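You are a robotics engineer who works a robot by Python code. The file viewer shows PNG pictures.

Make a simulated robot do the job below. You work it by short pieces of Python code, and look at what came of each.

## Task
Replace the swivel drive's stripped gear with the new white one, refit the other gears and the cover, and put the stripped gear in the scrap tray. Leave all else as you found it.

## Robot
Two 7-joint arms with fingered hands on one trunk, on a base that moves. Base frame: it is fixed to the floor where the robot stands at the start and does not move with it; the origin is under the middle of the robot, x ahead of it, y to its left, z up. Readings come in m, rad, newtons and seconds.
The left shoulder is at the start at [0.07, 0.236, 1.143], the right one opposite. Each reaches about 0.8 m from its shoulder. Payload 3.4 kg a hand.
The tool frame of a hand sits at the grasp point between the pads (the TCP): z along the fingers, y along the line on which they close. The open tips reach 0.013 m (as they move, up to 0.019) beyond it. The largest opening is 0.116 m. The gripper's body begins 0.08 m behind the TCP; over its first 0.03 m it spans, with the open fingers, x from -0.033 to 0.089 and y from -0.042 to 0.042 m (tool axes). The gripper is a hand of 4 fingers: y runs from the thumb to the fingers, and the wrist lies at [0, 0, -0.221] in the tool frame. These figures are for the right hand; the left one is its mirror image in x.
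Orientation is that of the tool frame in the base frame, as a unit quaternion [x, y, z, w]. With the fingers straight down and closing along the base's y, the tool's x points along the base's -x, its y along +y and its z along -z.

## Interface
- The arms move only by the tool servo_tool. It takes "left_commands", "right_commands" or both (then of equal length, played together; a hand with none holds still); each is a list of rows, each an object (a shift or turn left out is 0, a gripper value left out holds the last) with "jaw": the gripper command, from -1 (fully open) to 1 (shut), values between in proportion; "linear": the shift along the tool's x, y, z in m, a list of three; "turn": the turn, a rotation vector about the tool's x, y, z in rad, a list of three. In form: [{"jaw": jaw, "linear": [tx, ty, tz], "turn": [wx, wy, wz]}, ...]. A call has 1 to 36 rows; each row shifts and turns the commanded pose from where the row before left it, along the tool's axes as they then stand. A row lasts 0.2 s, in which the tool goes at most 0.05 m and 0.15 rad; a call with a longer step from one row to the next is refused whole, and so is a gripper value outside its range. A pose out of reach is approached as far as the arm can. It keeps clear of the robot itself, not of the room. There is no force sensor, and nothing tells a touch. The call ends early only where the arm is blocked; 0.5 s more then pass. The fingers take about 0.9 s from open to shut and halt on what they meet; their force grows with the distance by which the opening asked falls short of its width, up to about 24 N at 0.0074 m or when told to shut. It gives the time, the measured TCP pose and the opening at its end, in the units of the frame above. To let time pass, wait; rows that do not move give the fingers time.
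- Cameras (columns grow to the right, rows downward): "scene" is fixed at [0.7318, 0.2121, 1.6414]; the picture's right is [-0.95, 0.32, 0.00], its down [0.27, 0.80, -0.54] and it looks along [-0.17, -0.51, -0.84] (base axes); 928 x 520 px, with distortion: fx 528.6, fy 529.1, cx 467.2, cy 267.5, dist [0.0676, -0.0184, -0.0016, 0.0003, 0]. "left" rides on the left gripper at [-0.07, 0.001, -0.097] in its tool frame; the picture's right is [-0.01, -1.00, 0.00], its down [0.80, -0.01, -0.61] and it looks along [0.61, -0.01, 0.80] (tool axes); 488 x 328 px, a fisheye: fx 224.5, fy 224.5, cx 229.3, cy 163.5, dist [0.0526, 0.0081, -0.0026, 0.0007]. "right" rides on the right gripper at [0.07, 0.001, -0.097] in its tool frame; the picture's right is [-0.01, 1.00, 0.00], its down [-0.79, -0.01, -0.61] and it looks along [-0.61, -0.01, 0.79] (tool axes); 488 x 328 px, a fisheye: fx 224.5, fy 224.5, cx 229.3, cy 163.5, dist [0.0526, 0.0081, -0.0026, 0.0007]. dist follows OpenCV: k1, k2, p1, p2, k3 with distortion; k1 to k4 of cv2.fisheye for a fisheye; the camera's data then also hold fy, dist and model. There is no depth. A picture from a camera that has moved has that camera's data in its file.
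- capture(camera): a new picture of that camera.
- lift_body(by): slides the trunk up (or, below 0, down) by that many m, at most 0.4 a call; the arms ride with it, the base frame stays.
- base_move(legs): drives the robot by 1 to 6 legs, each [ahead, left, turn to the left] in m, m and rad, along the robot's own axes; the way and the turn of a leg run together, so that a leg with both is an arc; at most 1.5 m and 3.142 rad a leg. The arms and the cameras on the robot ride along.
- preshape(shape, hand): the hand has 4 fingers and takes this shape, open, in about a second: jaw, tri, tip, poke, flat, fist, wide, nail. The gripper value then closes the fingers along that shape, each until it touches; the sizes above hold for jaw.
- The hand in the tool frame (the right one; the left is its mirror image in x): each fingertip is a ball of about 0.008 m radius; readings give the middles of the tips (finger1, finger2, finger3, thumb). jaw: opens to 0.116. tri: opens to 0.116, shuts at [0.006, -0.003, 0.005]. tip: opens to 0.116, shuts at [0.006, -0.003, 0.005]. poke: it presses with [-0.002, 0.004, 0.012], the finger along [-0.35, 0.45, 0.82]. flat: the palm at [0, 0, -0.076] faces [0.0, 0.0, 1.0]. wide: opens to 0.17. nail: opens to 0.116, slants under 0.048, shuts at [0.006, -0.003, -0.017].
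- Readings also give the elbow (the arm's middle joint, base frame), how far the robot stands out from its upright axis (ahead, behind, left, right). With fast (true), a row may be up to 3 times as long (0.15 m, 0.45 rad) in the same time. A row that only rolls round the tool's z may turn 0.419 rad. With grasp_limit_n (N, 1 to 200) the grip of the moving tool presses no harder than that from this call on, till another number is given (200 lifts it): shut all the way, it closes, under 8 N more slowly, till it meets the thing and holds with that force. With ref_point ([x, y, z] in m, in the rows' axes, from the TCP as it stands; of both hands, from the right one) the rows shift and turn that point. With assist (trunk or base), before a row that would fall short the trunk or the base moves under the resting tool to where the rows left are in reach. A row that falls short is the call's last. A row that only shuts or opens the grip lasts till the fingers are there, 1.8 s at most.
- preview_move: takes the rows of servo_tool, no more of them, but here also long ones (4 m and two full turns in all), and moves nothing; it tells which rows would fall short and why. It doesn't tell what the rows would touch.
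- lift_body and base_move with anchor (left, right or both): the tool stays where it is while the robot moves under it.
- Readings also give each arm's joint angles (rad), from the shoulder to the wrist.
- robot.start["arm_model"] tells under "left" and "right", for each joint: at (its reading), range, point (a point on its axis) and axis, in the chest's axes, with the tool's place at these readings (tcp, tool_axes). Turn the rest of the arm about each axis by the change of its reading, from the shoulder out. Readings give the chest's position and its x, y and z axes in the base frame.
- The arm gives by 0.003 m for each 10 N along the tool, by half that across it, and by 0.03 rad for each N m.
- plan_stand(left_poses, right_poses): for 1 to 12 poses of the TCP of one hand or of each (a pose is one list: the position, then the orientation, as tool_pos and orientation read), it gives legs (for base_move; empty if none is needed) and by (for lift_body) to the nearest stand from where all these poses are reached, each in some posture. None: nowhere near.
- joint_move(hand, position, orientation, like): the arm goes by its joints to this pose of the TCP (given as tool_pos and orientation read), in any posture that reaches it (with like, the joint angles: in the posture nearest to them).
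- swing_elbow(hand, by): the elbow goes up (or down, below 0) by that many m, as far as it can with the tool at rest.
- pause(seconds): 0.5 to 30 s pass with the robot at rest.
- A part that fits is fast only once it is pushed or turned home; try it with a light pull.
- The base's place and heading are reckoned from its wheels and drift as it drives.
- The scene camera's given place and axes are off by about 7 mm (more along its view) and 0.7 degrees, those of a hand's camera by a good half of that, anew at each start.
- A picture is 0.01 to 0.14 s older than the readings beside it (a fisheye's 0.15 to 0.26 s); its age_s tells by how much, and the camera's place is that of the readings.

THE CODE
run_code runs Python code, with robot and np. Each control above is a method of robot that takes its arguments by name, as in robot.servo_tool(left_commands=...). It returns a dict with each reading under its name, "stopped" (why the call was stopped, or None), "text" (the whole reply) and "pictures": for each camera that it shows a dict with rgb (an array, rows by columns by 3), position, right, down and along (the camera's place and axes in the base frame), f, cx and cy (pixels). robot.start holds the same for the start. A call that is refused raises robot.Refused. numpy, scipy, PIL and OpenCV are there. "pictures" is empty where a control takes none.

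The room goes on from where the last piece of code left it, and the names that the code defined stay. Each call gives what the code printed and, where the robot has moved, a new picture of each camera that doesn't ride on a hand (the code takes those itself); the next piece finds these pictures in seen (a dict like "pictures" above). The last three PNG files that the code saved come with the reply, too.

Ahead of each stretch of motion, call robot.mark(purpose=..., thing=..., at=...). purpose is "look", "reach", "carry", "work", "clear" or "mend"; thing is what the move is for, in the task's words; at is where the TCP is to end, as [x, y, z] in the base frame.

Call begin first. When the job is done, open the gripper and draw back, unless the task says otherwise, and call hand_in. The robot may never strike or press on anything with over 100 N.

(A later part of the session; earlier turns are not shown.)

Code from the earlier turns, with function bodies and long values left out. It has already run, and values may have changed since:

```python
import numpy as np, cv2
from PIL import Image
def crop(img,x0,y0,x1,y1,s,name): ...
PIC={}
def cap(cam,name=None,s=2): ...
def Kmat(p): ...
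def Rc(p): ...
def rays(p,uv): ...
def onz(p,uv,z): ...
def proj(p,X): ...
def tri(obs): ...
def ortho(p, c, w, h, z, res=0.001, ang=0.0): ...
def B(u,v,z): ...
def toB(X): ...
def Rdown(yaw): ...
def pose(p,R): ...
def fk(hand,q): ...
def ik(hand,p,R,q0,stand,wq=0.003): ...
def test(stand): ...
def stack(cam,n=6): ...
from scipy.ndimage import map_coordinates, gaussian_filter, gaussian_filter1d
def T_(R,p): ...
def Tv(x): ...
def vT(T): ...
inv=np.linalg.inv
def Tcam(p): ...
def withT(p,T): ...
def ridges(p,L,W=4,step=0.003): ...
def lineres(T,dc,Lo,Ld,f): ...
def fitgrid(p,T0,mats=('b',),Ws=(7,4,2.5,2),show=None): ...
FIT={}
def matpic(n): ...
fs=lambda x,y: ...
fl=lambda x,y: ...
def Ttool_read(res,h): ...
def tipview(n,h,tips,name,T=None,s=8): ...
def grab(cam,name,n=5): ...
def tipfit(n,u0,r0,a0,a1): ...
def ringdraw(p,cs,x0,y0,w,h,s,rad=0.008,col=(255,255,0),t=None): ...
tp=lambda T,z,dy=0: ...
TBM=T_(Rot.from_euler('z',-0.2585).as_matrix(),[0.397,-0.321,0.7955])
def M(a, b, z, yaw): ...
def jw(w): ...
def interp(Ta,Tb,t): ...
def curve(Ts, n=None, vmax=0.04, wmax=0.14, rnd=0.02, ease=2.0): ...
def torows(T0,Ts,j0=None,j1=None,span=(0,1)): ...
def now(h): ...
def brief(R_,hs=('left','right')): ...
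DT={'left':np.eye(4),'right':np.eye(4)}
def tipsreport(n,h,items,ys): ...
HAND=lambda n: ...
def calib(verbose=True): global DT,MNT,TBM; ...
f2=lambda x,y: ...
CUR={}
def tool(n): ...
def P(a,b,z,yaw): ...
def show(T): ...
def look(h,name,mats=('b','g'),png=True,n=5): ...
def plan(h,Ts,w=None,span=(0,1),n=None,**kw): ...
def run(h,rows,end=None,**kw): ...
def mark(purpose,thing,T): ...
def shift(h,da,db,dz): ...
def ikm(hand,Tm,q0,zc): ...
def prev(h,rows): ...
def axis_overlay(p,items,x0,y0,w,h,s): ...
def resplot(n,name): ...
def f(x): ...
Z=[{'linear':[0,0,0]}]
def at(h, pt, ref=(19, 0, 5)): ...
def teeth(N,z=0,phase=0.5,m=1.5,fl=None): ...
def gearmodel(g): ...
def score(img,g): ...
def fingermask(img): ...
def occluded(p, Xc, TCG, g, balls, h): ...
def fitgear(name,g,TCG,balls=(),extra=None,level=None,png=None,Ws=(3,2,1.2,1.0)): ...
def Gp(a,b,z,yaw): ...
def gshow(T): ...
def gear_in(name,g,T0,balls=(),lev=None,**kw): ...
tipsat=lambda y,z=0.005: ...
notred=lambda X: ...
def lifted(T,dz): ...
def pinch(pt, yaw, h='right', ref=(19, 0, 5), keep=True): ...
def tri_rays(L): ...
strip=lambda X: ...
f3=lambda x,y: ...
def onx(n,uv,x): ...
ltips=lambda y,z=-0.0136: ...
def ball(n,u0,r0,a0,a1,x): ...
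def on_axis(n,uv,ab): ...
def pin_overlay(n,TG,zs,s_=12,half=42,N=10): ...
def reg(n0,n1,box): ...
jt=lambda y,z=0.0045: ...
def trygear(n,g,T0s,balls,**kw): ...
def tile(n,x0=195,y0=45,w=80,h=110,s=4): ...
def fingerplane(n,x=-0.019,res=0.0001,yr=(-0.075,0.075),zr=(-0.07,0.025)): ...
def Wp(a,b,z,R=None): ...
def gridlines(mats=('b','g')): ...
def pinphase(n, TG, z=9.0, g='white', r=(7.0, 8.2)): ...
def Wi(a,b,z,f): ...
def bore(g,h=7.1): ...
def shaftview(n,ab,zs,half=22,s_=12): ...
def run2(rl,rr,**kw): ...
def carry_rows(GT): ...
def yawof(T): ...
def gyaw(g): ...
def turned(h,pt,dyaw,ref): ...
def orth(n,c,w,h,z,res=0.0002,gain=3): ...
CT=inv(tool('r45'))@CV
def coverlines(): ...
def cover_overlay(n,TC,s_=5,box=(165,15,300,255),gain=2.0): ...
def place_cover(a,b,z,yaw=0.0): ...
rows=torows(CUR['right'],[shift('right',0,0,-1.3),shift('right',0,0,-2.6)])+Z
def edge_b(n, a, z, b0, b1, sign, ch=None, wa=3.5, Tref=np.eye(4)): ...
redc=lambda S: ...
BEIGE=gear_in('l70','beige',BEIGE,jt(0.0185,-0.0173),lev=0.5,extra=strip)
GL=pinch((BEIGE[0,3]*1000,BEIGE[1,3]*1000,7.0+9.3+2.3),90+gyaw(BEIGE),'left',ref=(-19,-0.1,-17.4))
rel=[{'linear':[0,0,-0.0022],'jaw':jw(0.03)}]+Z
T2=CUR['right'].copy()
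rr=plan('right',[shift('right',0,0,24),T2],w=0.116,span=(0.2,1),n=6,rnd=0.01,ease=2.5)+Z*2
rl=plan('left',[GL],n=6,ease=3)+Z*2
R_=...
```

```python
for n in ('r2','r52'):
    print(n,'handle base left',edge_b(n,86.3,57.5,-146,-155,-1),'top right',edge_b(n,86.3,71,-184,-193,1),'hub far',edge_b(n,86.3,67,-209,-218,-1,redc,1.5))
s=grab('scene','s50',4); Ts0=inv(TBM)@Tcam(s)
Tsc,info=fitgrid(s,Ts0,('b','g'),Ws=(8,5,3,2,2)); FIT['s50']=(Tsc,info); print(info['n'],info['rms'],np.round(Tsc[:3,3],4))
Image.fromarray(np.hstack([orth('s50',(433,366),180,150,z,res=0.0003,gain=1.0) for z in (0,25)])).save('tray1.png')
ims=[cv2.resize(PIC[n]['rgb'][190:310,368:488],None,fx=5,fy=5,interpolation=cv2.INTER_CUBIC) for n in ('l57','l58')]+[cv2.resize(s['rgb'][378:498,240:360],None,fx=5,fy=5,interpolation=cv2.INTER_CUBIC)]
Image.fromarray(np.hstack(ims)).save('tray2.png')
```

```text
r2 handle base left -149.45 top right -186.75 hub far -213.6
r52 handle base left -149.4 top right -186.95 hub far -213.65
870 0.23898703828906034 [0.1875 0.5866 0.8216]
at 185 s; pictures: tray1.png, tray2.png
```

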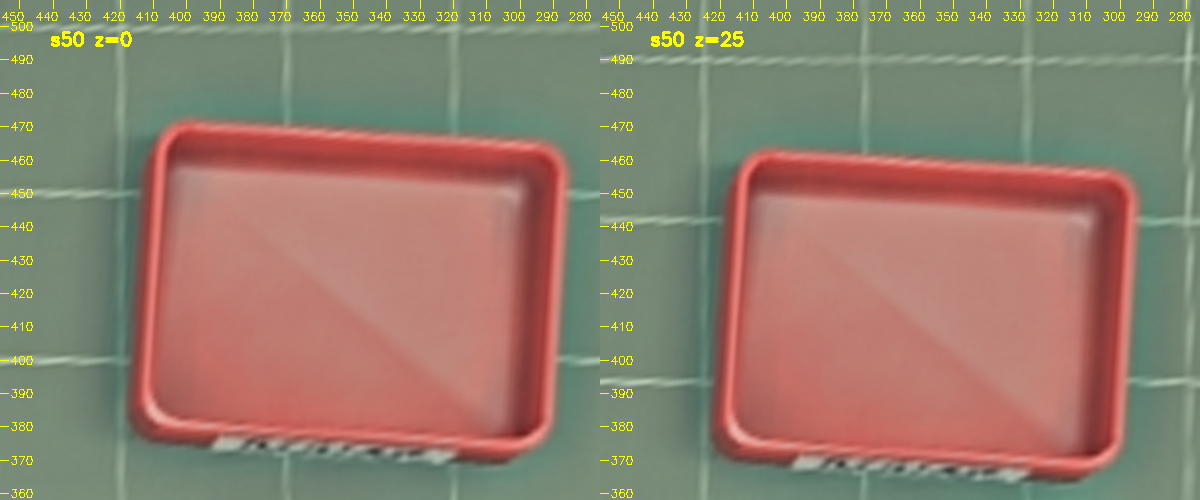

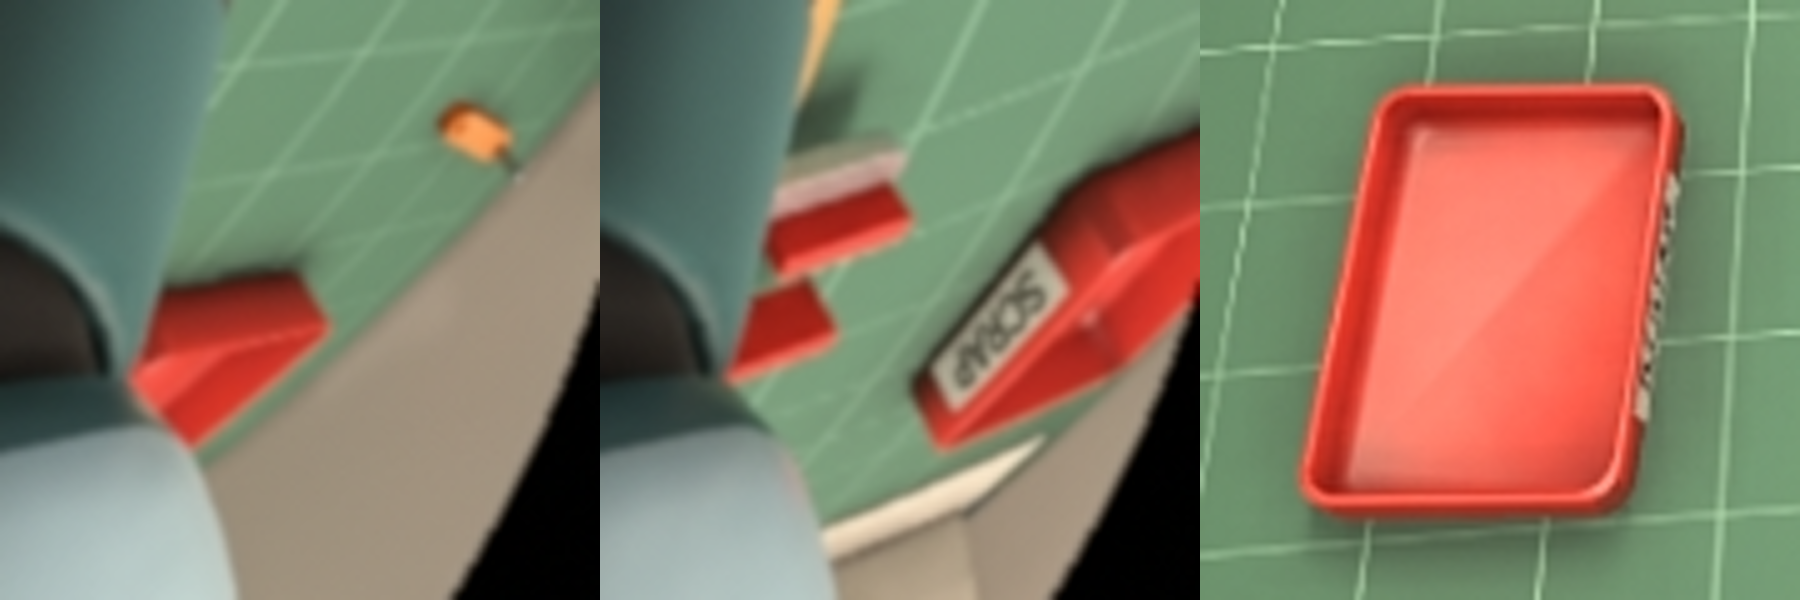

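```python
q=matpic('l57'); bt=onz(q,[np.array([368+300/5-.5,190+273/5-.5])],0.0); dv=rays(q,[np.array([368+329/5-.5,190+327/5-.5])])[0]; o=q['position']
t=np.linalg.norm(bt[:2]-o[:2])/np.linalg.norm(dv[:2]); print('corner',np.round(bt*1000),'top z',round((o+dv*t)[2]*1000,1))
q=matpic('l58'); bt=onz(q,[np.array([368+(912-600)/5-.5,190+390/5-.5])],0.0); dv=rays(q,[np.array([368+(942-600)/5-.5,190+448/5-.5])])[0]; o=q['position']
t=np.linalg.norm(bt[:2]-o[:2])/np.linalg.norm(dv[:2]); print('corner',np.round(bt*1000),'top z',round((o+dv*t)[2]*1000,1))
q=matpic('s50')
for uv in [(180,518),(207,400),(236,262)]: print(np.round(onz(q,[np.array(uv,float)],0)*1000))
q0=np.array(R_['left_joint angles'])
for Y,a in ((176.7,405),(-3.3,429)):
    T=pinch((a,357,15),Y,'left',ref=(-19,0,-8.7)); qq,e,m,el=ikm('left',T,q0,1.143); print(Y,show(T),np.round(qq,2),round(e,4),round(m,2),el)
```

```text
corner [470. 404.   0.] top z 22.4
corner [380. 290.   0.] top z 22.7
[570. 452.   0.]
[568. 286.   0.]
[568.  29.   0.]
176.7 pos [423.96 355.94   6.28] yaw 176.70 tilt(a,b) -0.06 0.22 [ 1.29  0.99 -1.5   1.1  -1.64  1.36  2.  ] 0.0 0.65 [0.1664 0.4433 1.0964]
-3.3 pos [410.04 358.06   6.28] yaw -3.30 tilt(a,b) 0.06 -0.22 [ 1.3   1.05 -1.53  1.2  -1.62  1.34 -1.1 ] 0.0 0.67 [0.1579 0.4583 1.101 ]
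at 185 s; pictures: none, as the robot has not moved
```

```python
C0=CUR['left'].copy()
Ts=[C0@Tv(np.array([0.2,0.6,z,0,0,0])/1000) for z in (0.3,0.7,1.3,2.6,3.9)]
rows=torows(C0,Ts); rows[1]['jaw']=jw(0.0165); rows+=Z
R_=run('left',rows)
look('left','l72',png=False,n=3)
g=gear_in('l72','beige',BEIGE,jt(0.0163,-0.0175),lev=1.5,extra=strip); it=(inv(tool('l72'))@g)[:3,3]*1000; print(np.round(it,2))
if it[2]<-8.0 and abs(it[0]+19)<0.9:
    R_=run('left',[{'jaw':1.0,'linear':[0,0,0.0006]}]+Z,grasp_limit_n=5)
    look('left','l73',n=3)
    g=gear_in('l73','beige',g,jt(0.015,-0.018),lev=2,extra=strip); GT=inv(tool('l73'))@g; print(np.round(GT[:3,3]*1000,2))
```

```text
t 186.4 stopped None
left tcp(mat mm) [81.9 76.3 -1.6] w 0.0163 q [1.239, 0.578, -1.686, 2.149, -1.972, 1.489, 1.983] elbow [0.1939 0.338  1.0618]
   tips [[-0.0191, 0.016, -0.0187], [0.0185, 0.0154, -0.0168], [0.0187, -0.0158, -0.0168], [-0.0194, -0.0159, -0.019]]
l72 n 219 rms 0.17 | grid pos [81.8  75.82 -1.62] yaw 90.04 tilt(a,b) 0.31 0.21 | reading pos [82.13 75.81 -2.61] yaw 90.13 tilt(a,b) 0.34 0.22
l72 beige pos [81.83 95.43  7.01] yaw -0.97 lean(a,b) 0.34 -0.13 (107, 0.22, array([ 0.12, -0.1 ]))
[-19.64  -0.09  -8.56]
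t 187.9 stopped None
left tcp(mat mm) [82.4 76.  -2. ] w 0.0095 q [1.239, 0.576, -1.684, 2.145, -1.97, 1.487, 1.979] elbow [0.1939 0.338  1.0618]
   tips [[-0.0179, 0.0145, -0.018], [0.019, 0.0074, -0.0185], [0.0195, -0.0072, -0.0183], [-0.0197, -0.0151, -0.0172]]
l73 n 207 rms 0.17 | grid pos [82.03 75.66 -1.8 ] yaw 90.05 tilt(a,b) 0.32 0.27 | reading pos [83.21 75.82 -1.65] yaw 90.04 tilt(a,b) 0.28 0.09
l73 beige pos [81.92 95.26  7.07] yaw -0.77 lean(a,b) 0.87 -0.45 (89, 0.19, array([ 0.13, -0.14]))
[-19.64   0.04  -8.78]
at 188 s; pictures: scene, l73.png
```

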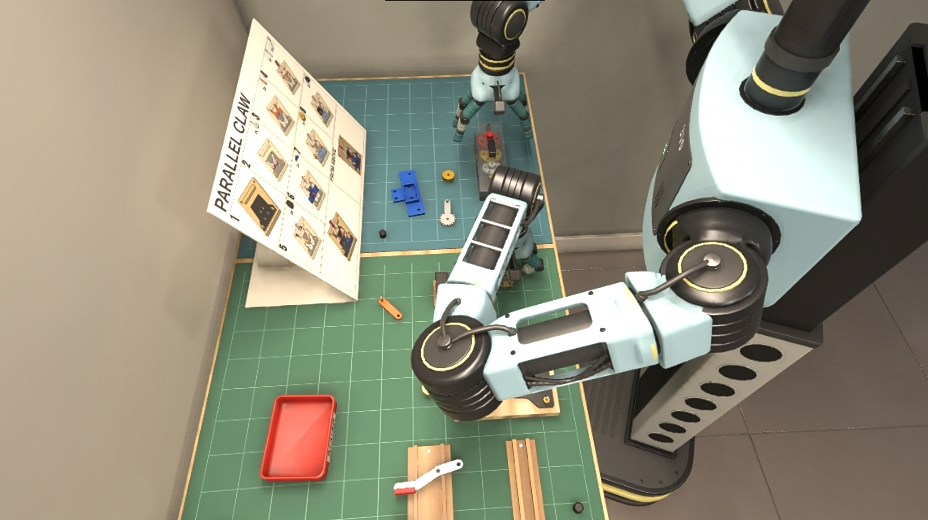

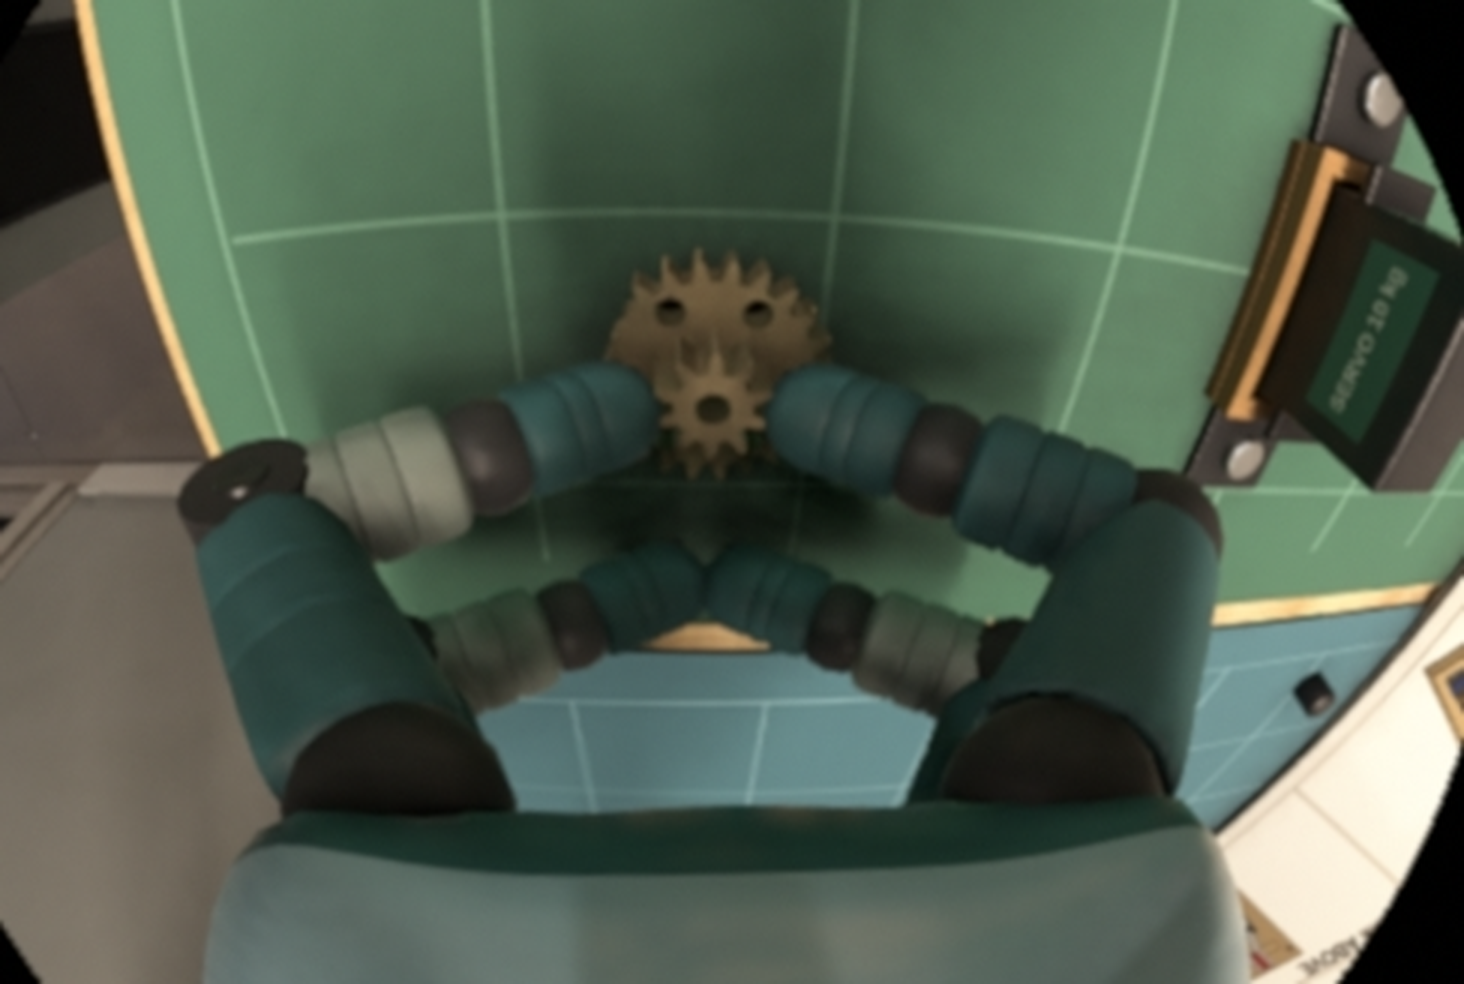

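```python
TR_=pinch((403,357,14.0),176.7,'left',ref=tuple(GT[:3,3]*1000)); print(show(TR_))
Ra=CUR['left'].copy()
def Wi(a,b,z,f): return T_(interp(Ra,TR_,f)[:3,:3],np.array([a,b,z])/1000)
way=[shift('left',0,0,44),Wi(140,160,70,0.2),Wi(290,285,70,0.68),lifted(TR_,52),TR_]
c=curve([CUR['left']]+way,vmax=0.044,wmax=0.14,rnd=0.016,ease=3.0)
for T in c: print(np.round(T[:3,3]*1000,0),round(yawof(T)),end=' | ')
rl=torows(CUR['left'],c)+Z
RB=shift('right',-45,-60,70)
rr=plan('right',[RB],n=8,ease=3)
if prev('left',rl)&prev('right',rr):
    mark('carry','stripped gear',lifted(TR_,-3))
    R_=run2(rl,rr)
    p=grab('left','l74',3); Image.fromarray(p['rgb']).resize((488*3,328*3),Image.LANCZOS).save('l74.png')
    T0=inv(TBM)@Tcam(p)@DT['left']; print('reading',show(T0@inv(MNT['left'])))
```

```text
pos [422.57 355.96   5.13] yaw 176.70 tilt(a,b) -0.25 0.34
[82. 76.  5.] 90 | [82. 76. 26.] 90 | [92. 90. 47.] 93 | [115. 124.  58.] 100 | [138. 156.  68.] 107 | [165. 180.  70.] 114 | [192. 203.  70.] 122 | [219. 226.  70.] 129 | [247. 249.  70.] 137 | [274. 272.  70.] 145 | [305. 293.  69.] 152 | [341. 312.  65.] 160 | [377. 332.  62.] 167 | [413. 351.  58.] 175 | [423. 356.  33.] 177 | [423. 356.  12.] 177 | [423. 356.   5.] 177 | preview: every row is in reach
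preview: every row is in reach
t 192.1 stopped None
left tcp(mat mm) [422.6 355.7   1.1] w 0.0092 q [1.257, 0.99, -1.456, 1.1, -1.66, 1.365, 1.993] elbow [0.1665 0.44   1.0916]
   tips [[-0.019, 0.0142, -0.0176], [0.0191, 0.0062, -0.0185], [0.0191, -0.0074, -0.0191], [-0.0197, -0.0151, -0.0172]]
right tcp(mat mm) [  41.  -228.6  188.7] w 0.1162 q [-0.625, 2.149, 0.747, 2.135, 1.984, -1.358, 0.518] elbow [-0.2124 -0.3783  1.2673]
   tips [[0.0196, 0.0659, 0.0053], [-0.0185, 0.0663, 0.0048], [-0.0188, -0.0657, 0.0055], [0.0187, -0.0655, 0.005]]
reading pos [423.87 354.94   3.44] yaw 176.40 tilt(a,b) -0.07 0.17
at 192 s; pictures: scene, l74.png
```

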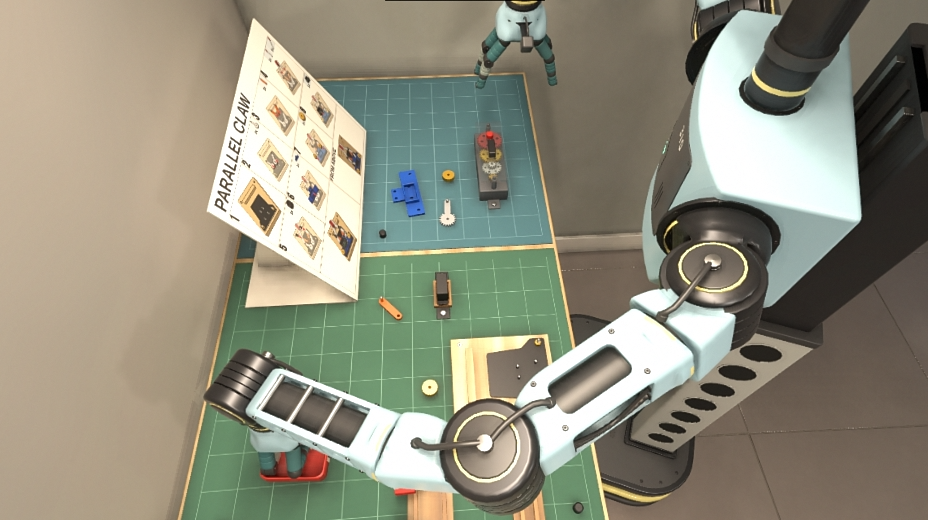

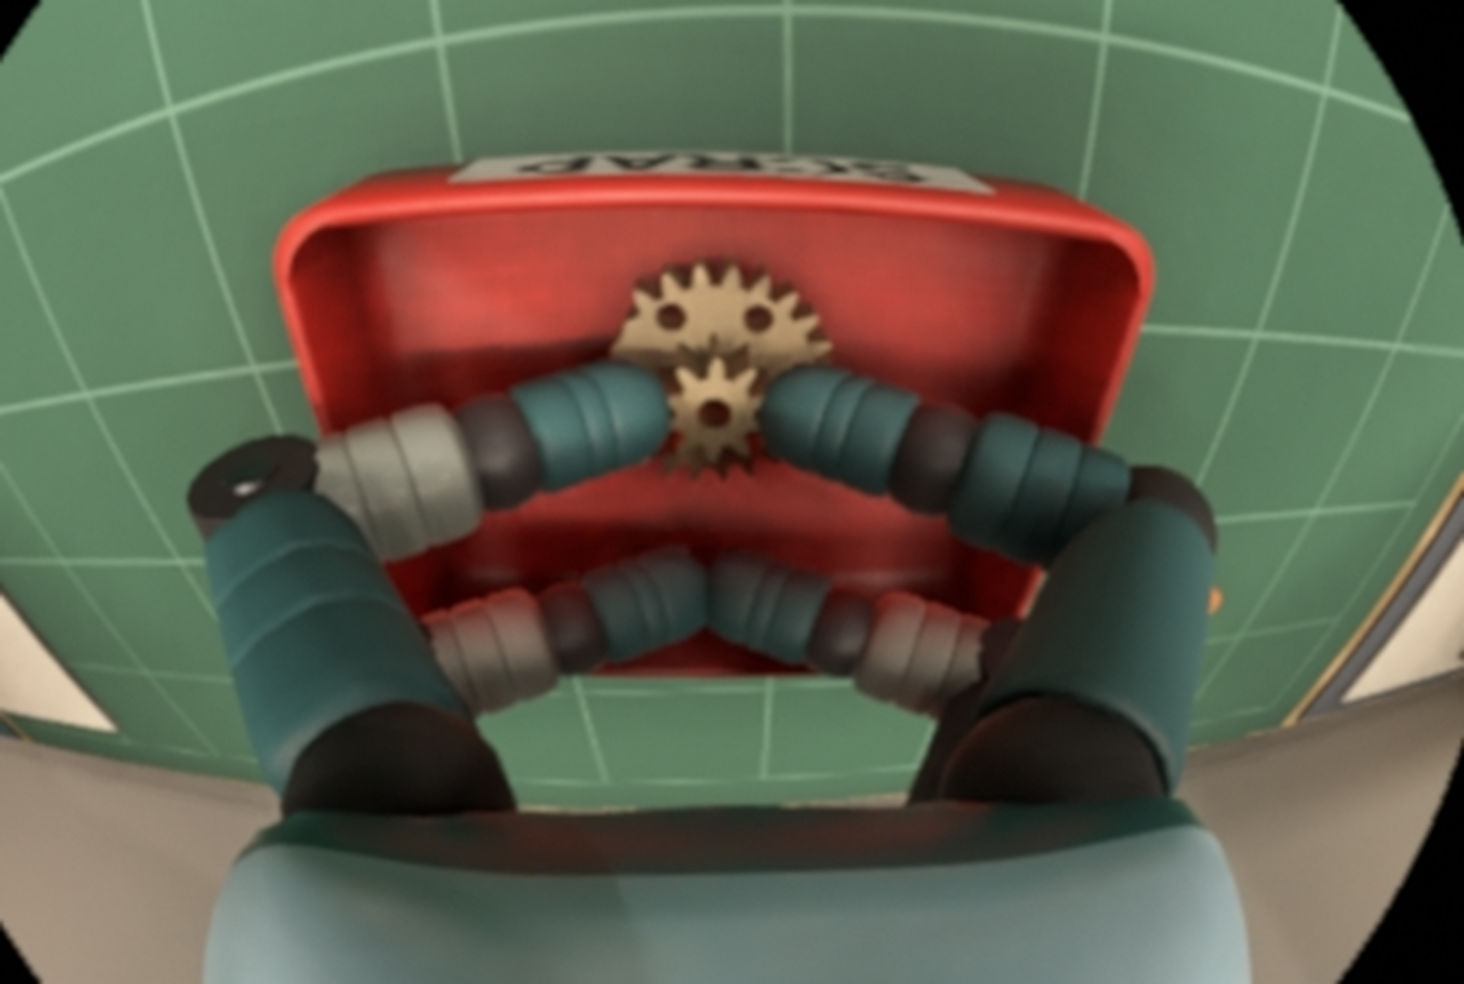

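```python
CUR['left']=T0@inv(MNT['left'])
LB=CUR['left'].copy(); LB[:3,3]=[0.27,0.32,0.16]
rel=[dict(Z[0],jaw=jw(0.023))]+Z
c=curve([CUR['left'],shift('left',0,0,70),LB],vmax=0.042,rnd=0.02,ease=2.5)
rows=torows(CUR['left'],c,jw(0.023),-1.0,(0.4,0.95))+Z
if prev('left',rel+rows):
    mark('clear','stripped gear',LB)
    R_=run('left',rel)
    R_=run('left',rows)
    p=grab('left','l75',3); Image.fromarray(p['rgb']).resize((488*3,328*3),Image.LANCZOS).save('l75.png')
    s=grab('scene','s51',4); Image.fromarray(s['rgb']).resize((928*2,520*2),Image.LANCZOS).save('s51.png')
    print(R_['text'])
```

```text
preview: every row is in reach
t 193.3 stopped None
left tcp(mat mm) [422.8 355.5   0.6] w 0.0233 q [1.257, 0.99, -1.457, 1.101, -1.66, 1.363, 1.993] elbow [0.1665 0.44   1.0916]
   tips [[-0.0192, 0.0204, -0.0173], [0.0186, 0.0192, -0.0183], [0.0187, -0.0186, -0.0165], [-0.0189, -0.0198, -0.0168]]
t 196.1 stopped None
left tcp(mat mm) [270.  320.2 158.4] w 0.1157 q [1.435, 1.415, -1.3, 2.016, -1.532, 1.709, 2.482] elbow [0.0943 0.5295 1.1422]
   tips [[-0.0195, 0.0657, 0.005], [0.0189, 0.0659, 0.0044], [0.0194, -0.0666, 0.0048], [-0.0183, -0.0661, 0.0054]]
t: 196.1
left_tool_pos: [0.7392, -0.0782, 0.9607]
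left_orientation: [0.987, -0.159, -0.002, -0.003]
left_grip_width: 0.1157
left_shape: nail
left_fingertips: [[-0.0195, 0.0657, 0.005], [0.0189, 0.0659, 0.0044], [0.0194, -0.0666, 0.0048], [-0.0183, -0.0661, 0.0054]]
left_joint angles: [1.435, 1.415, -1.3, 2.016, -1.532, 1.709, 2.482]
left_elbow: [0.6121, 0.1971, 1.1422]
right_tool_pos: [0.3783, -0.5508, 0.9909]
right_orientation: [0.792, 0.611, 0.001, -0.002]
right_grip_width: 0.1162
right_shape: jaw
right_fingertips: [[0.0196, 0.0659, 0.0053], [-0.0185, 0.0663, 0.0048], [-0.0188, -0.0657, 0.0055], [0.0187, -0.0655, 0.005]]
right_joint angles: [-0.627, 2.15, 0.747, 2.133, 1.986, -1.358, 0.517]
right_elbow: [0.0809, -0.6004, 1.2673]
left joints allow a turn about the tool's z of: [5.411, -0.524]
trunk travel left (down, up): [-0.65, 0.29]
robot x, y, heading: [0.2034, -0.1241, -0.633]
stands out: [0.475, 0.263, 0.568, 0.529]
chest position: [0.2025, -0.1264, 1.1422]
chest axes: [[0.8063, -0.5915, -0.002], [0.5915, 0.8063, -0.0003], [0.0018, -0.0009, 1.0]]
at 196 s; pictures: scene, l75.png, s51.png
```

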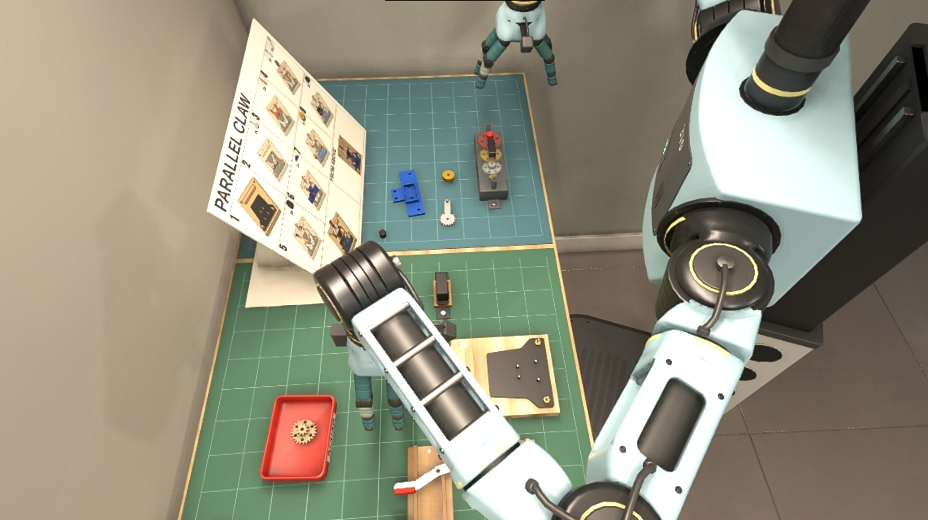

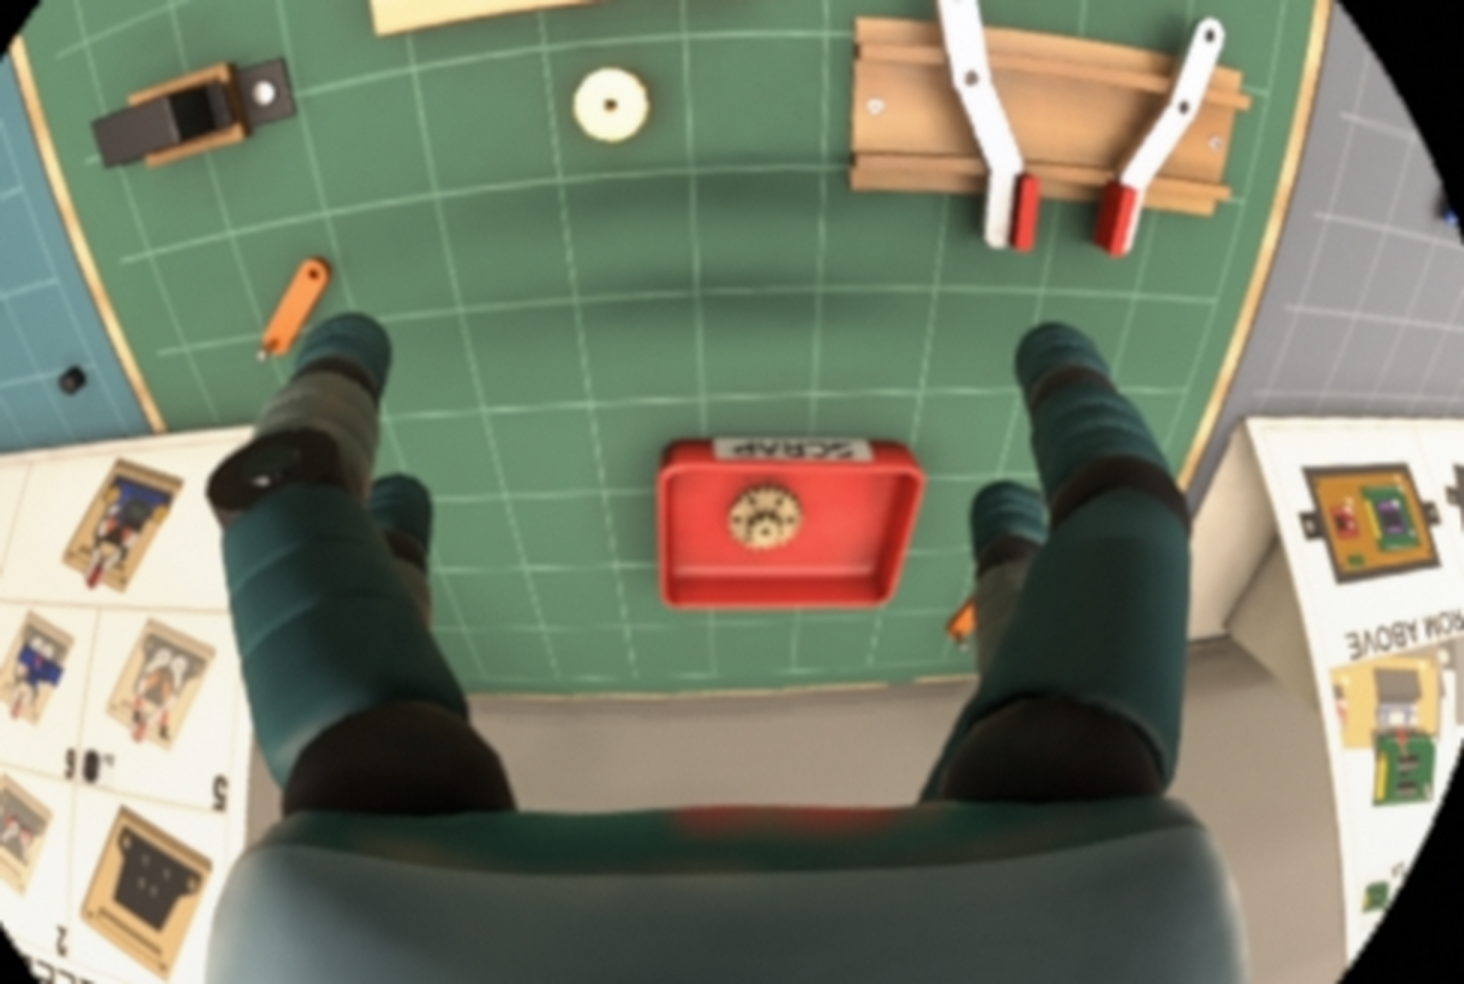

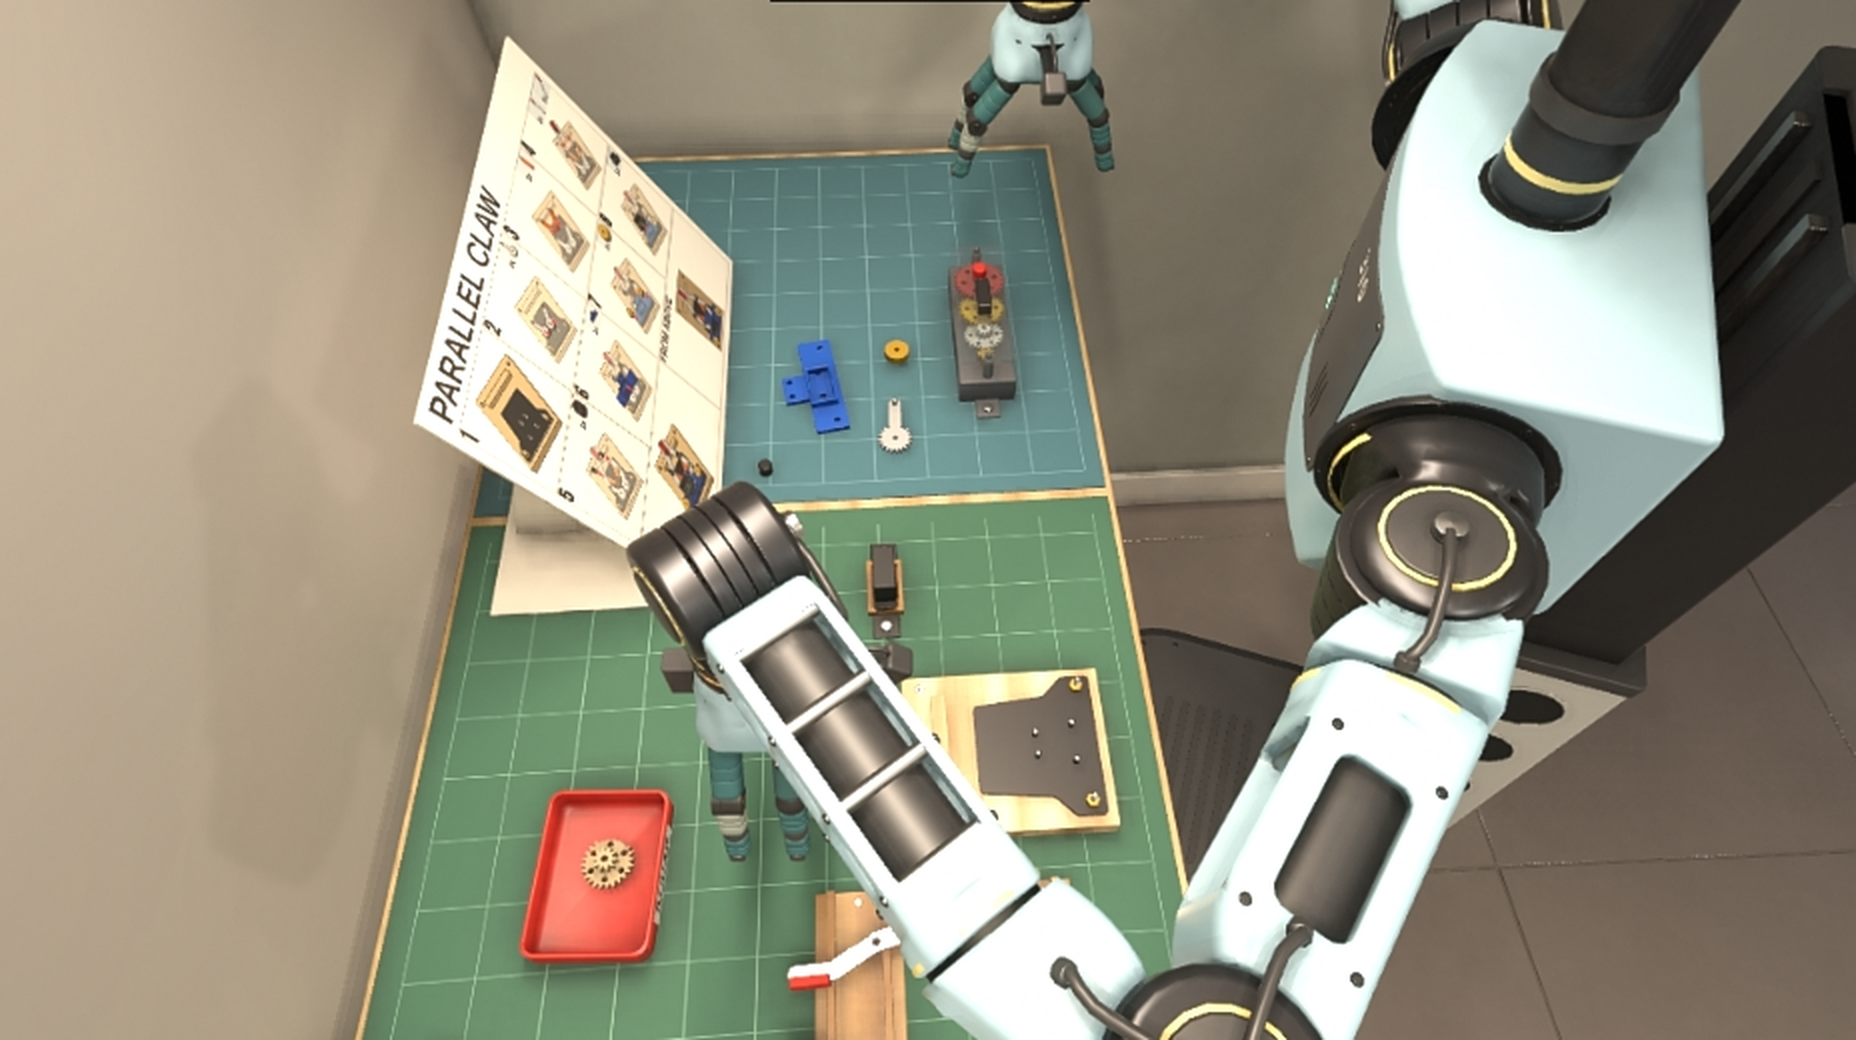

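```python
A0=PIC['s0']['rgb'][10:520,170:620]; A1=PIC['s51']['rgb'][10:520,170:620]
Image.fromarray(cv2.resize(np.hstack([A0,A1]),None,fx=1.8,fy=1.8,interpolation=cv2.INTER_CUBIC)).save('cmp_final.png')
```

```text
at 196 s; pictures: cmp_final.png
```

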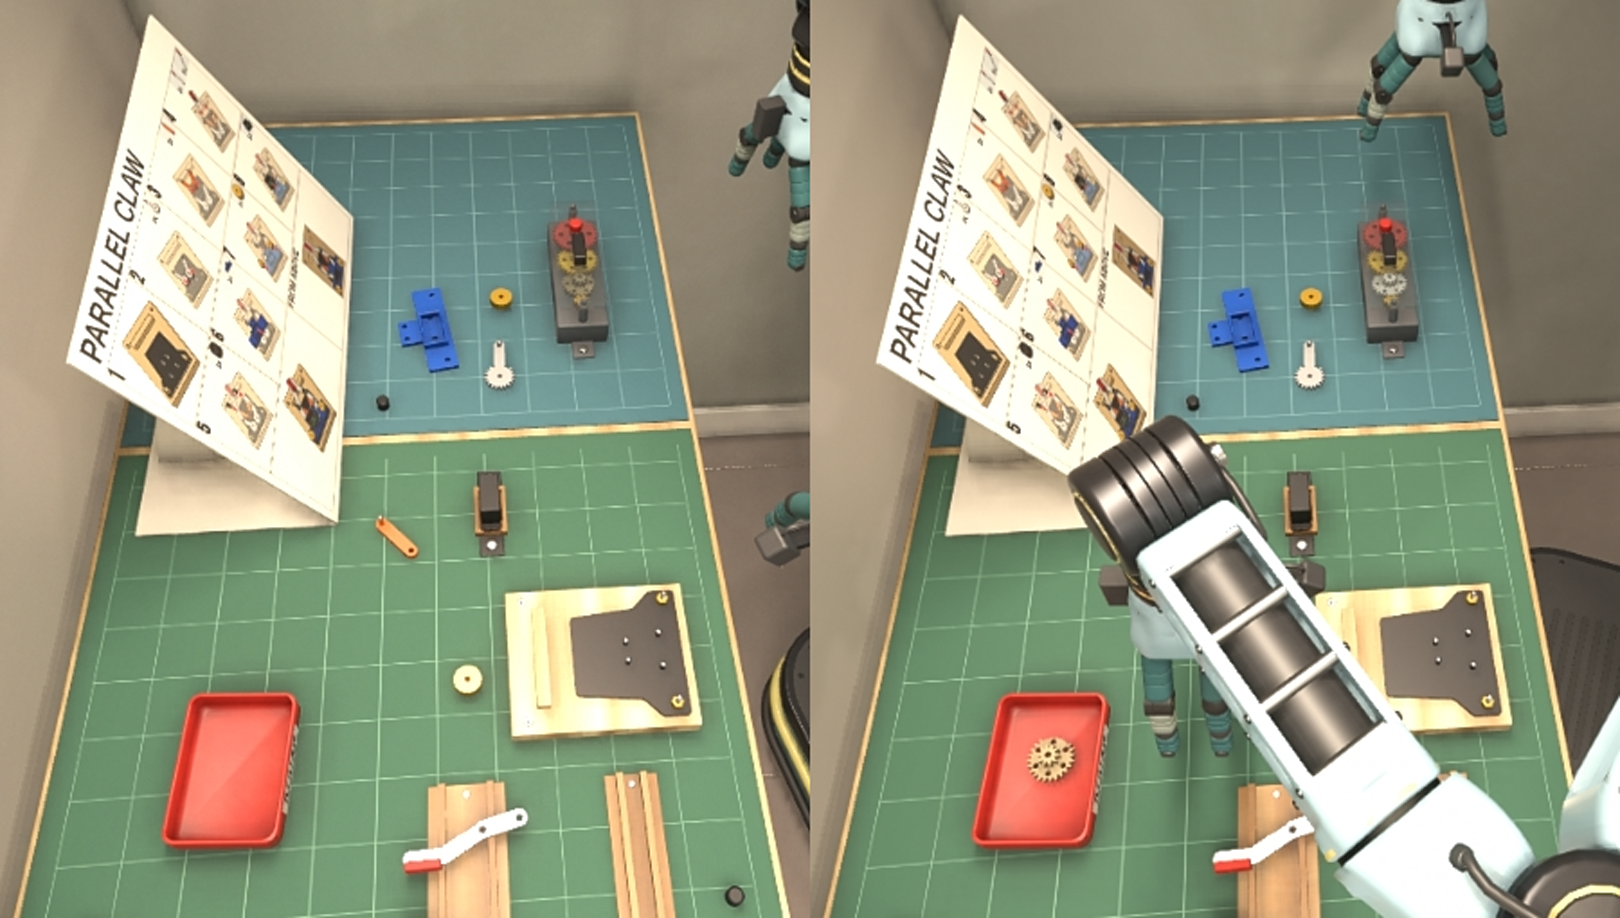

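Request:
hand_in()

```text
Handed in.
```

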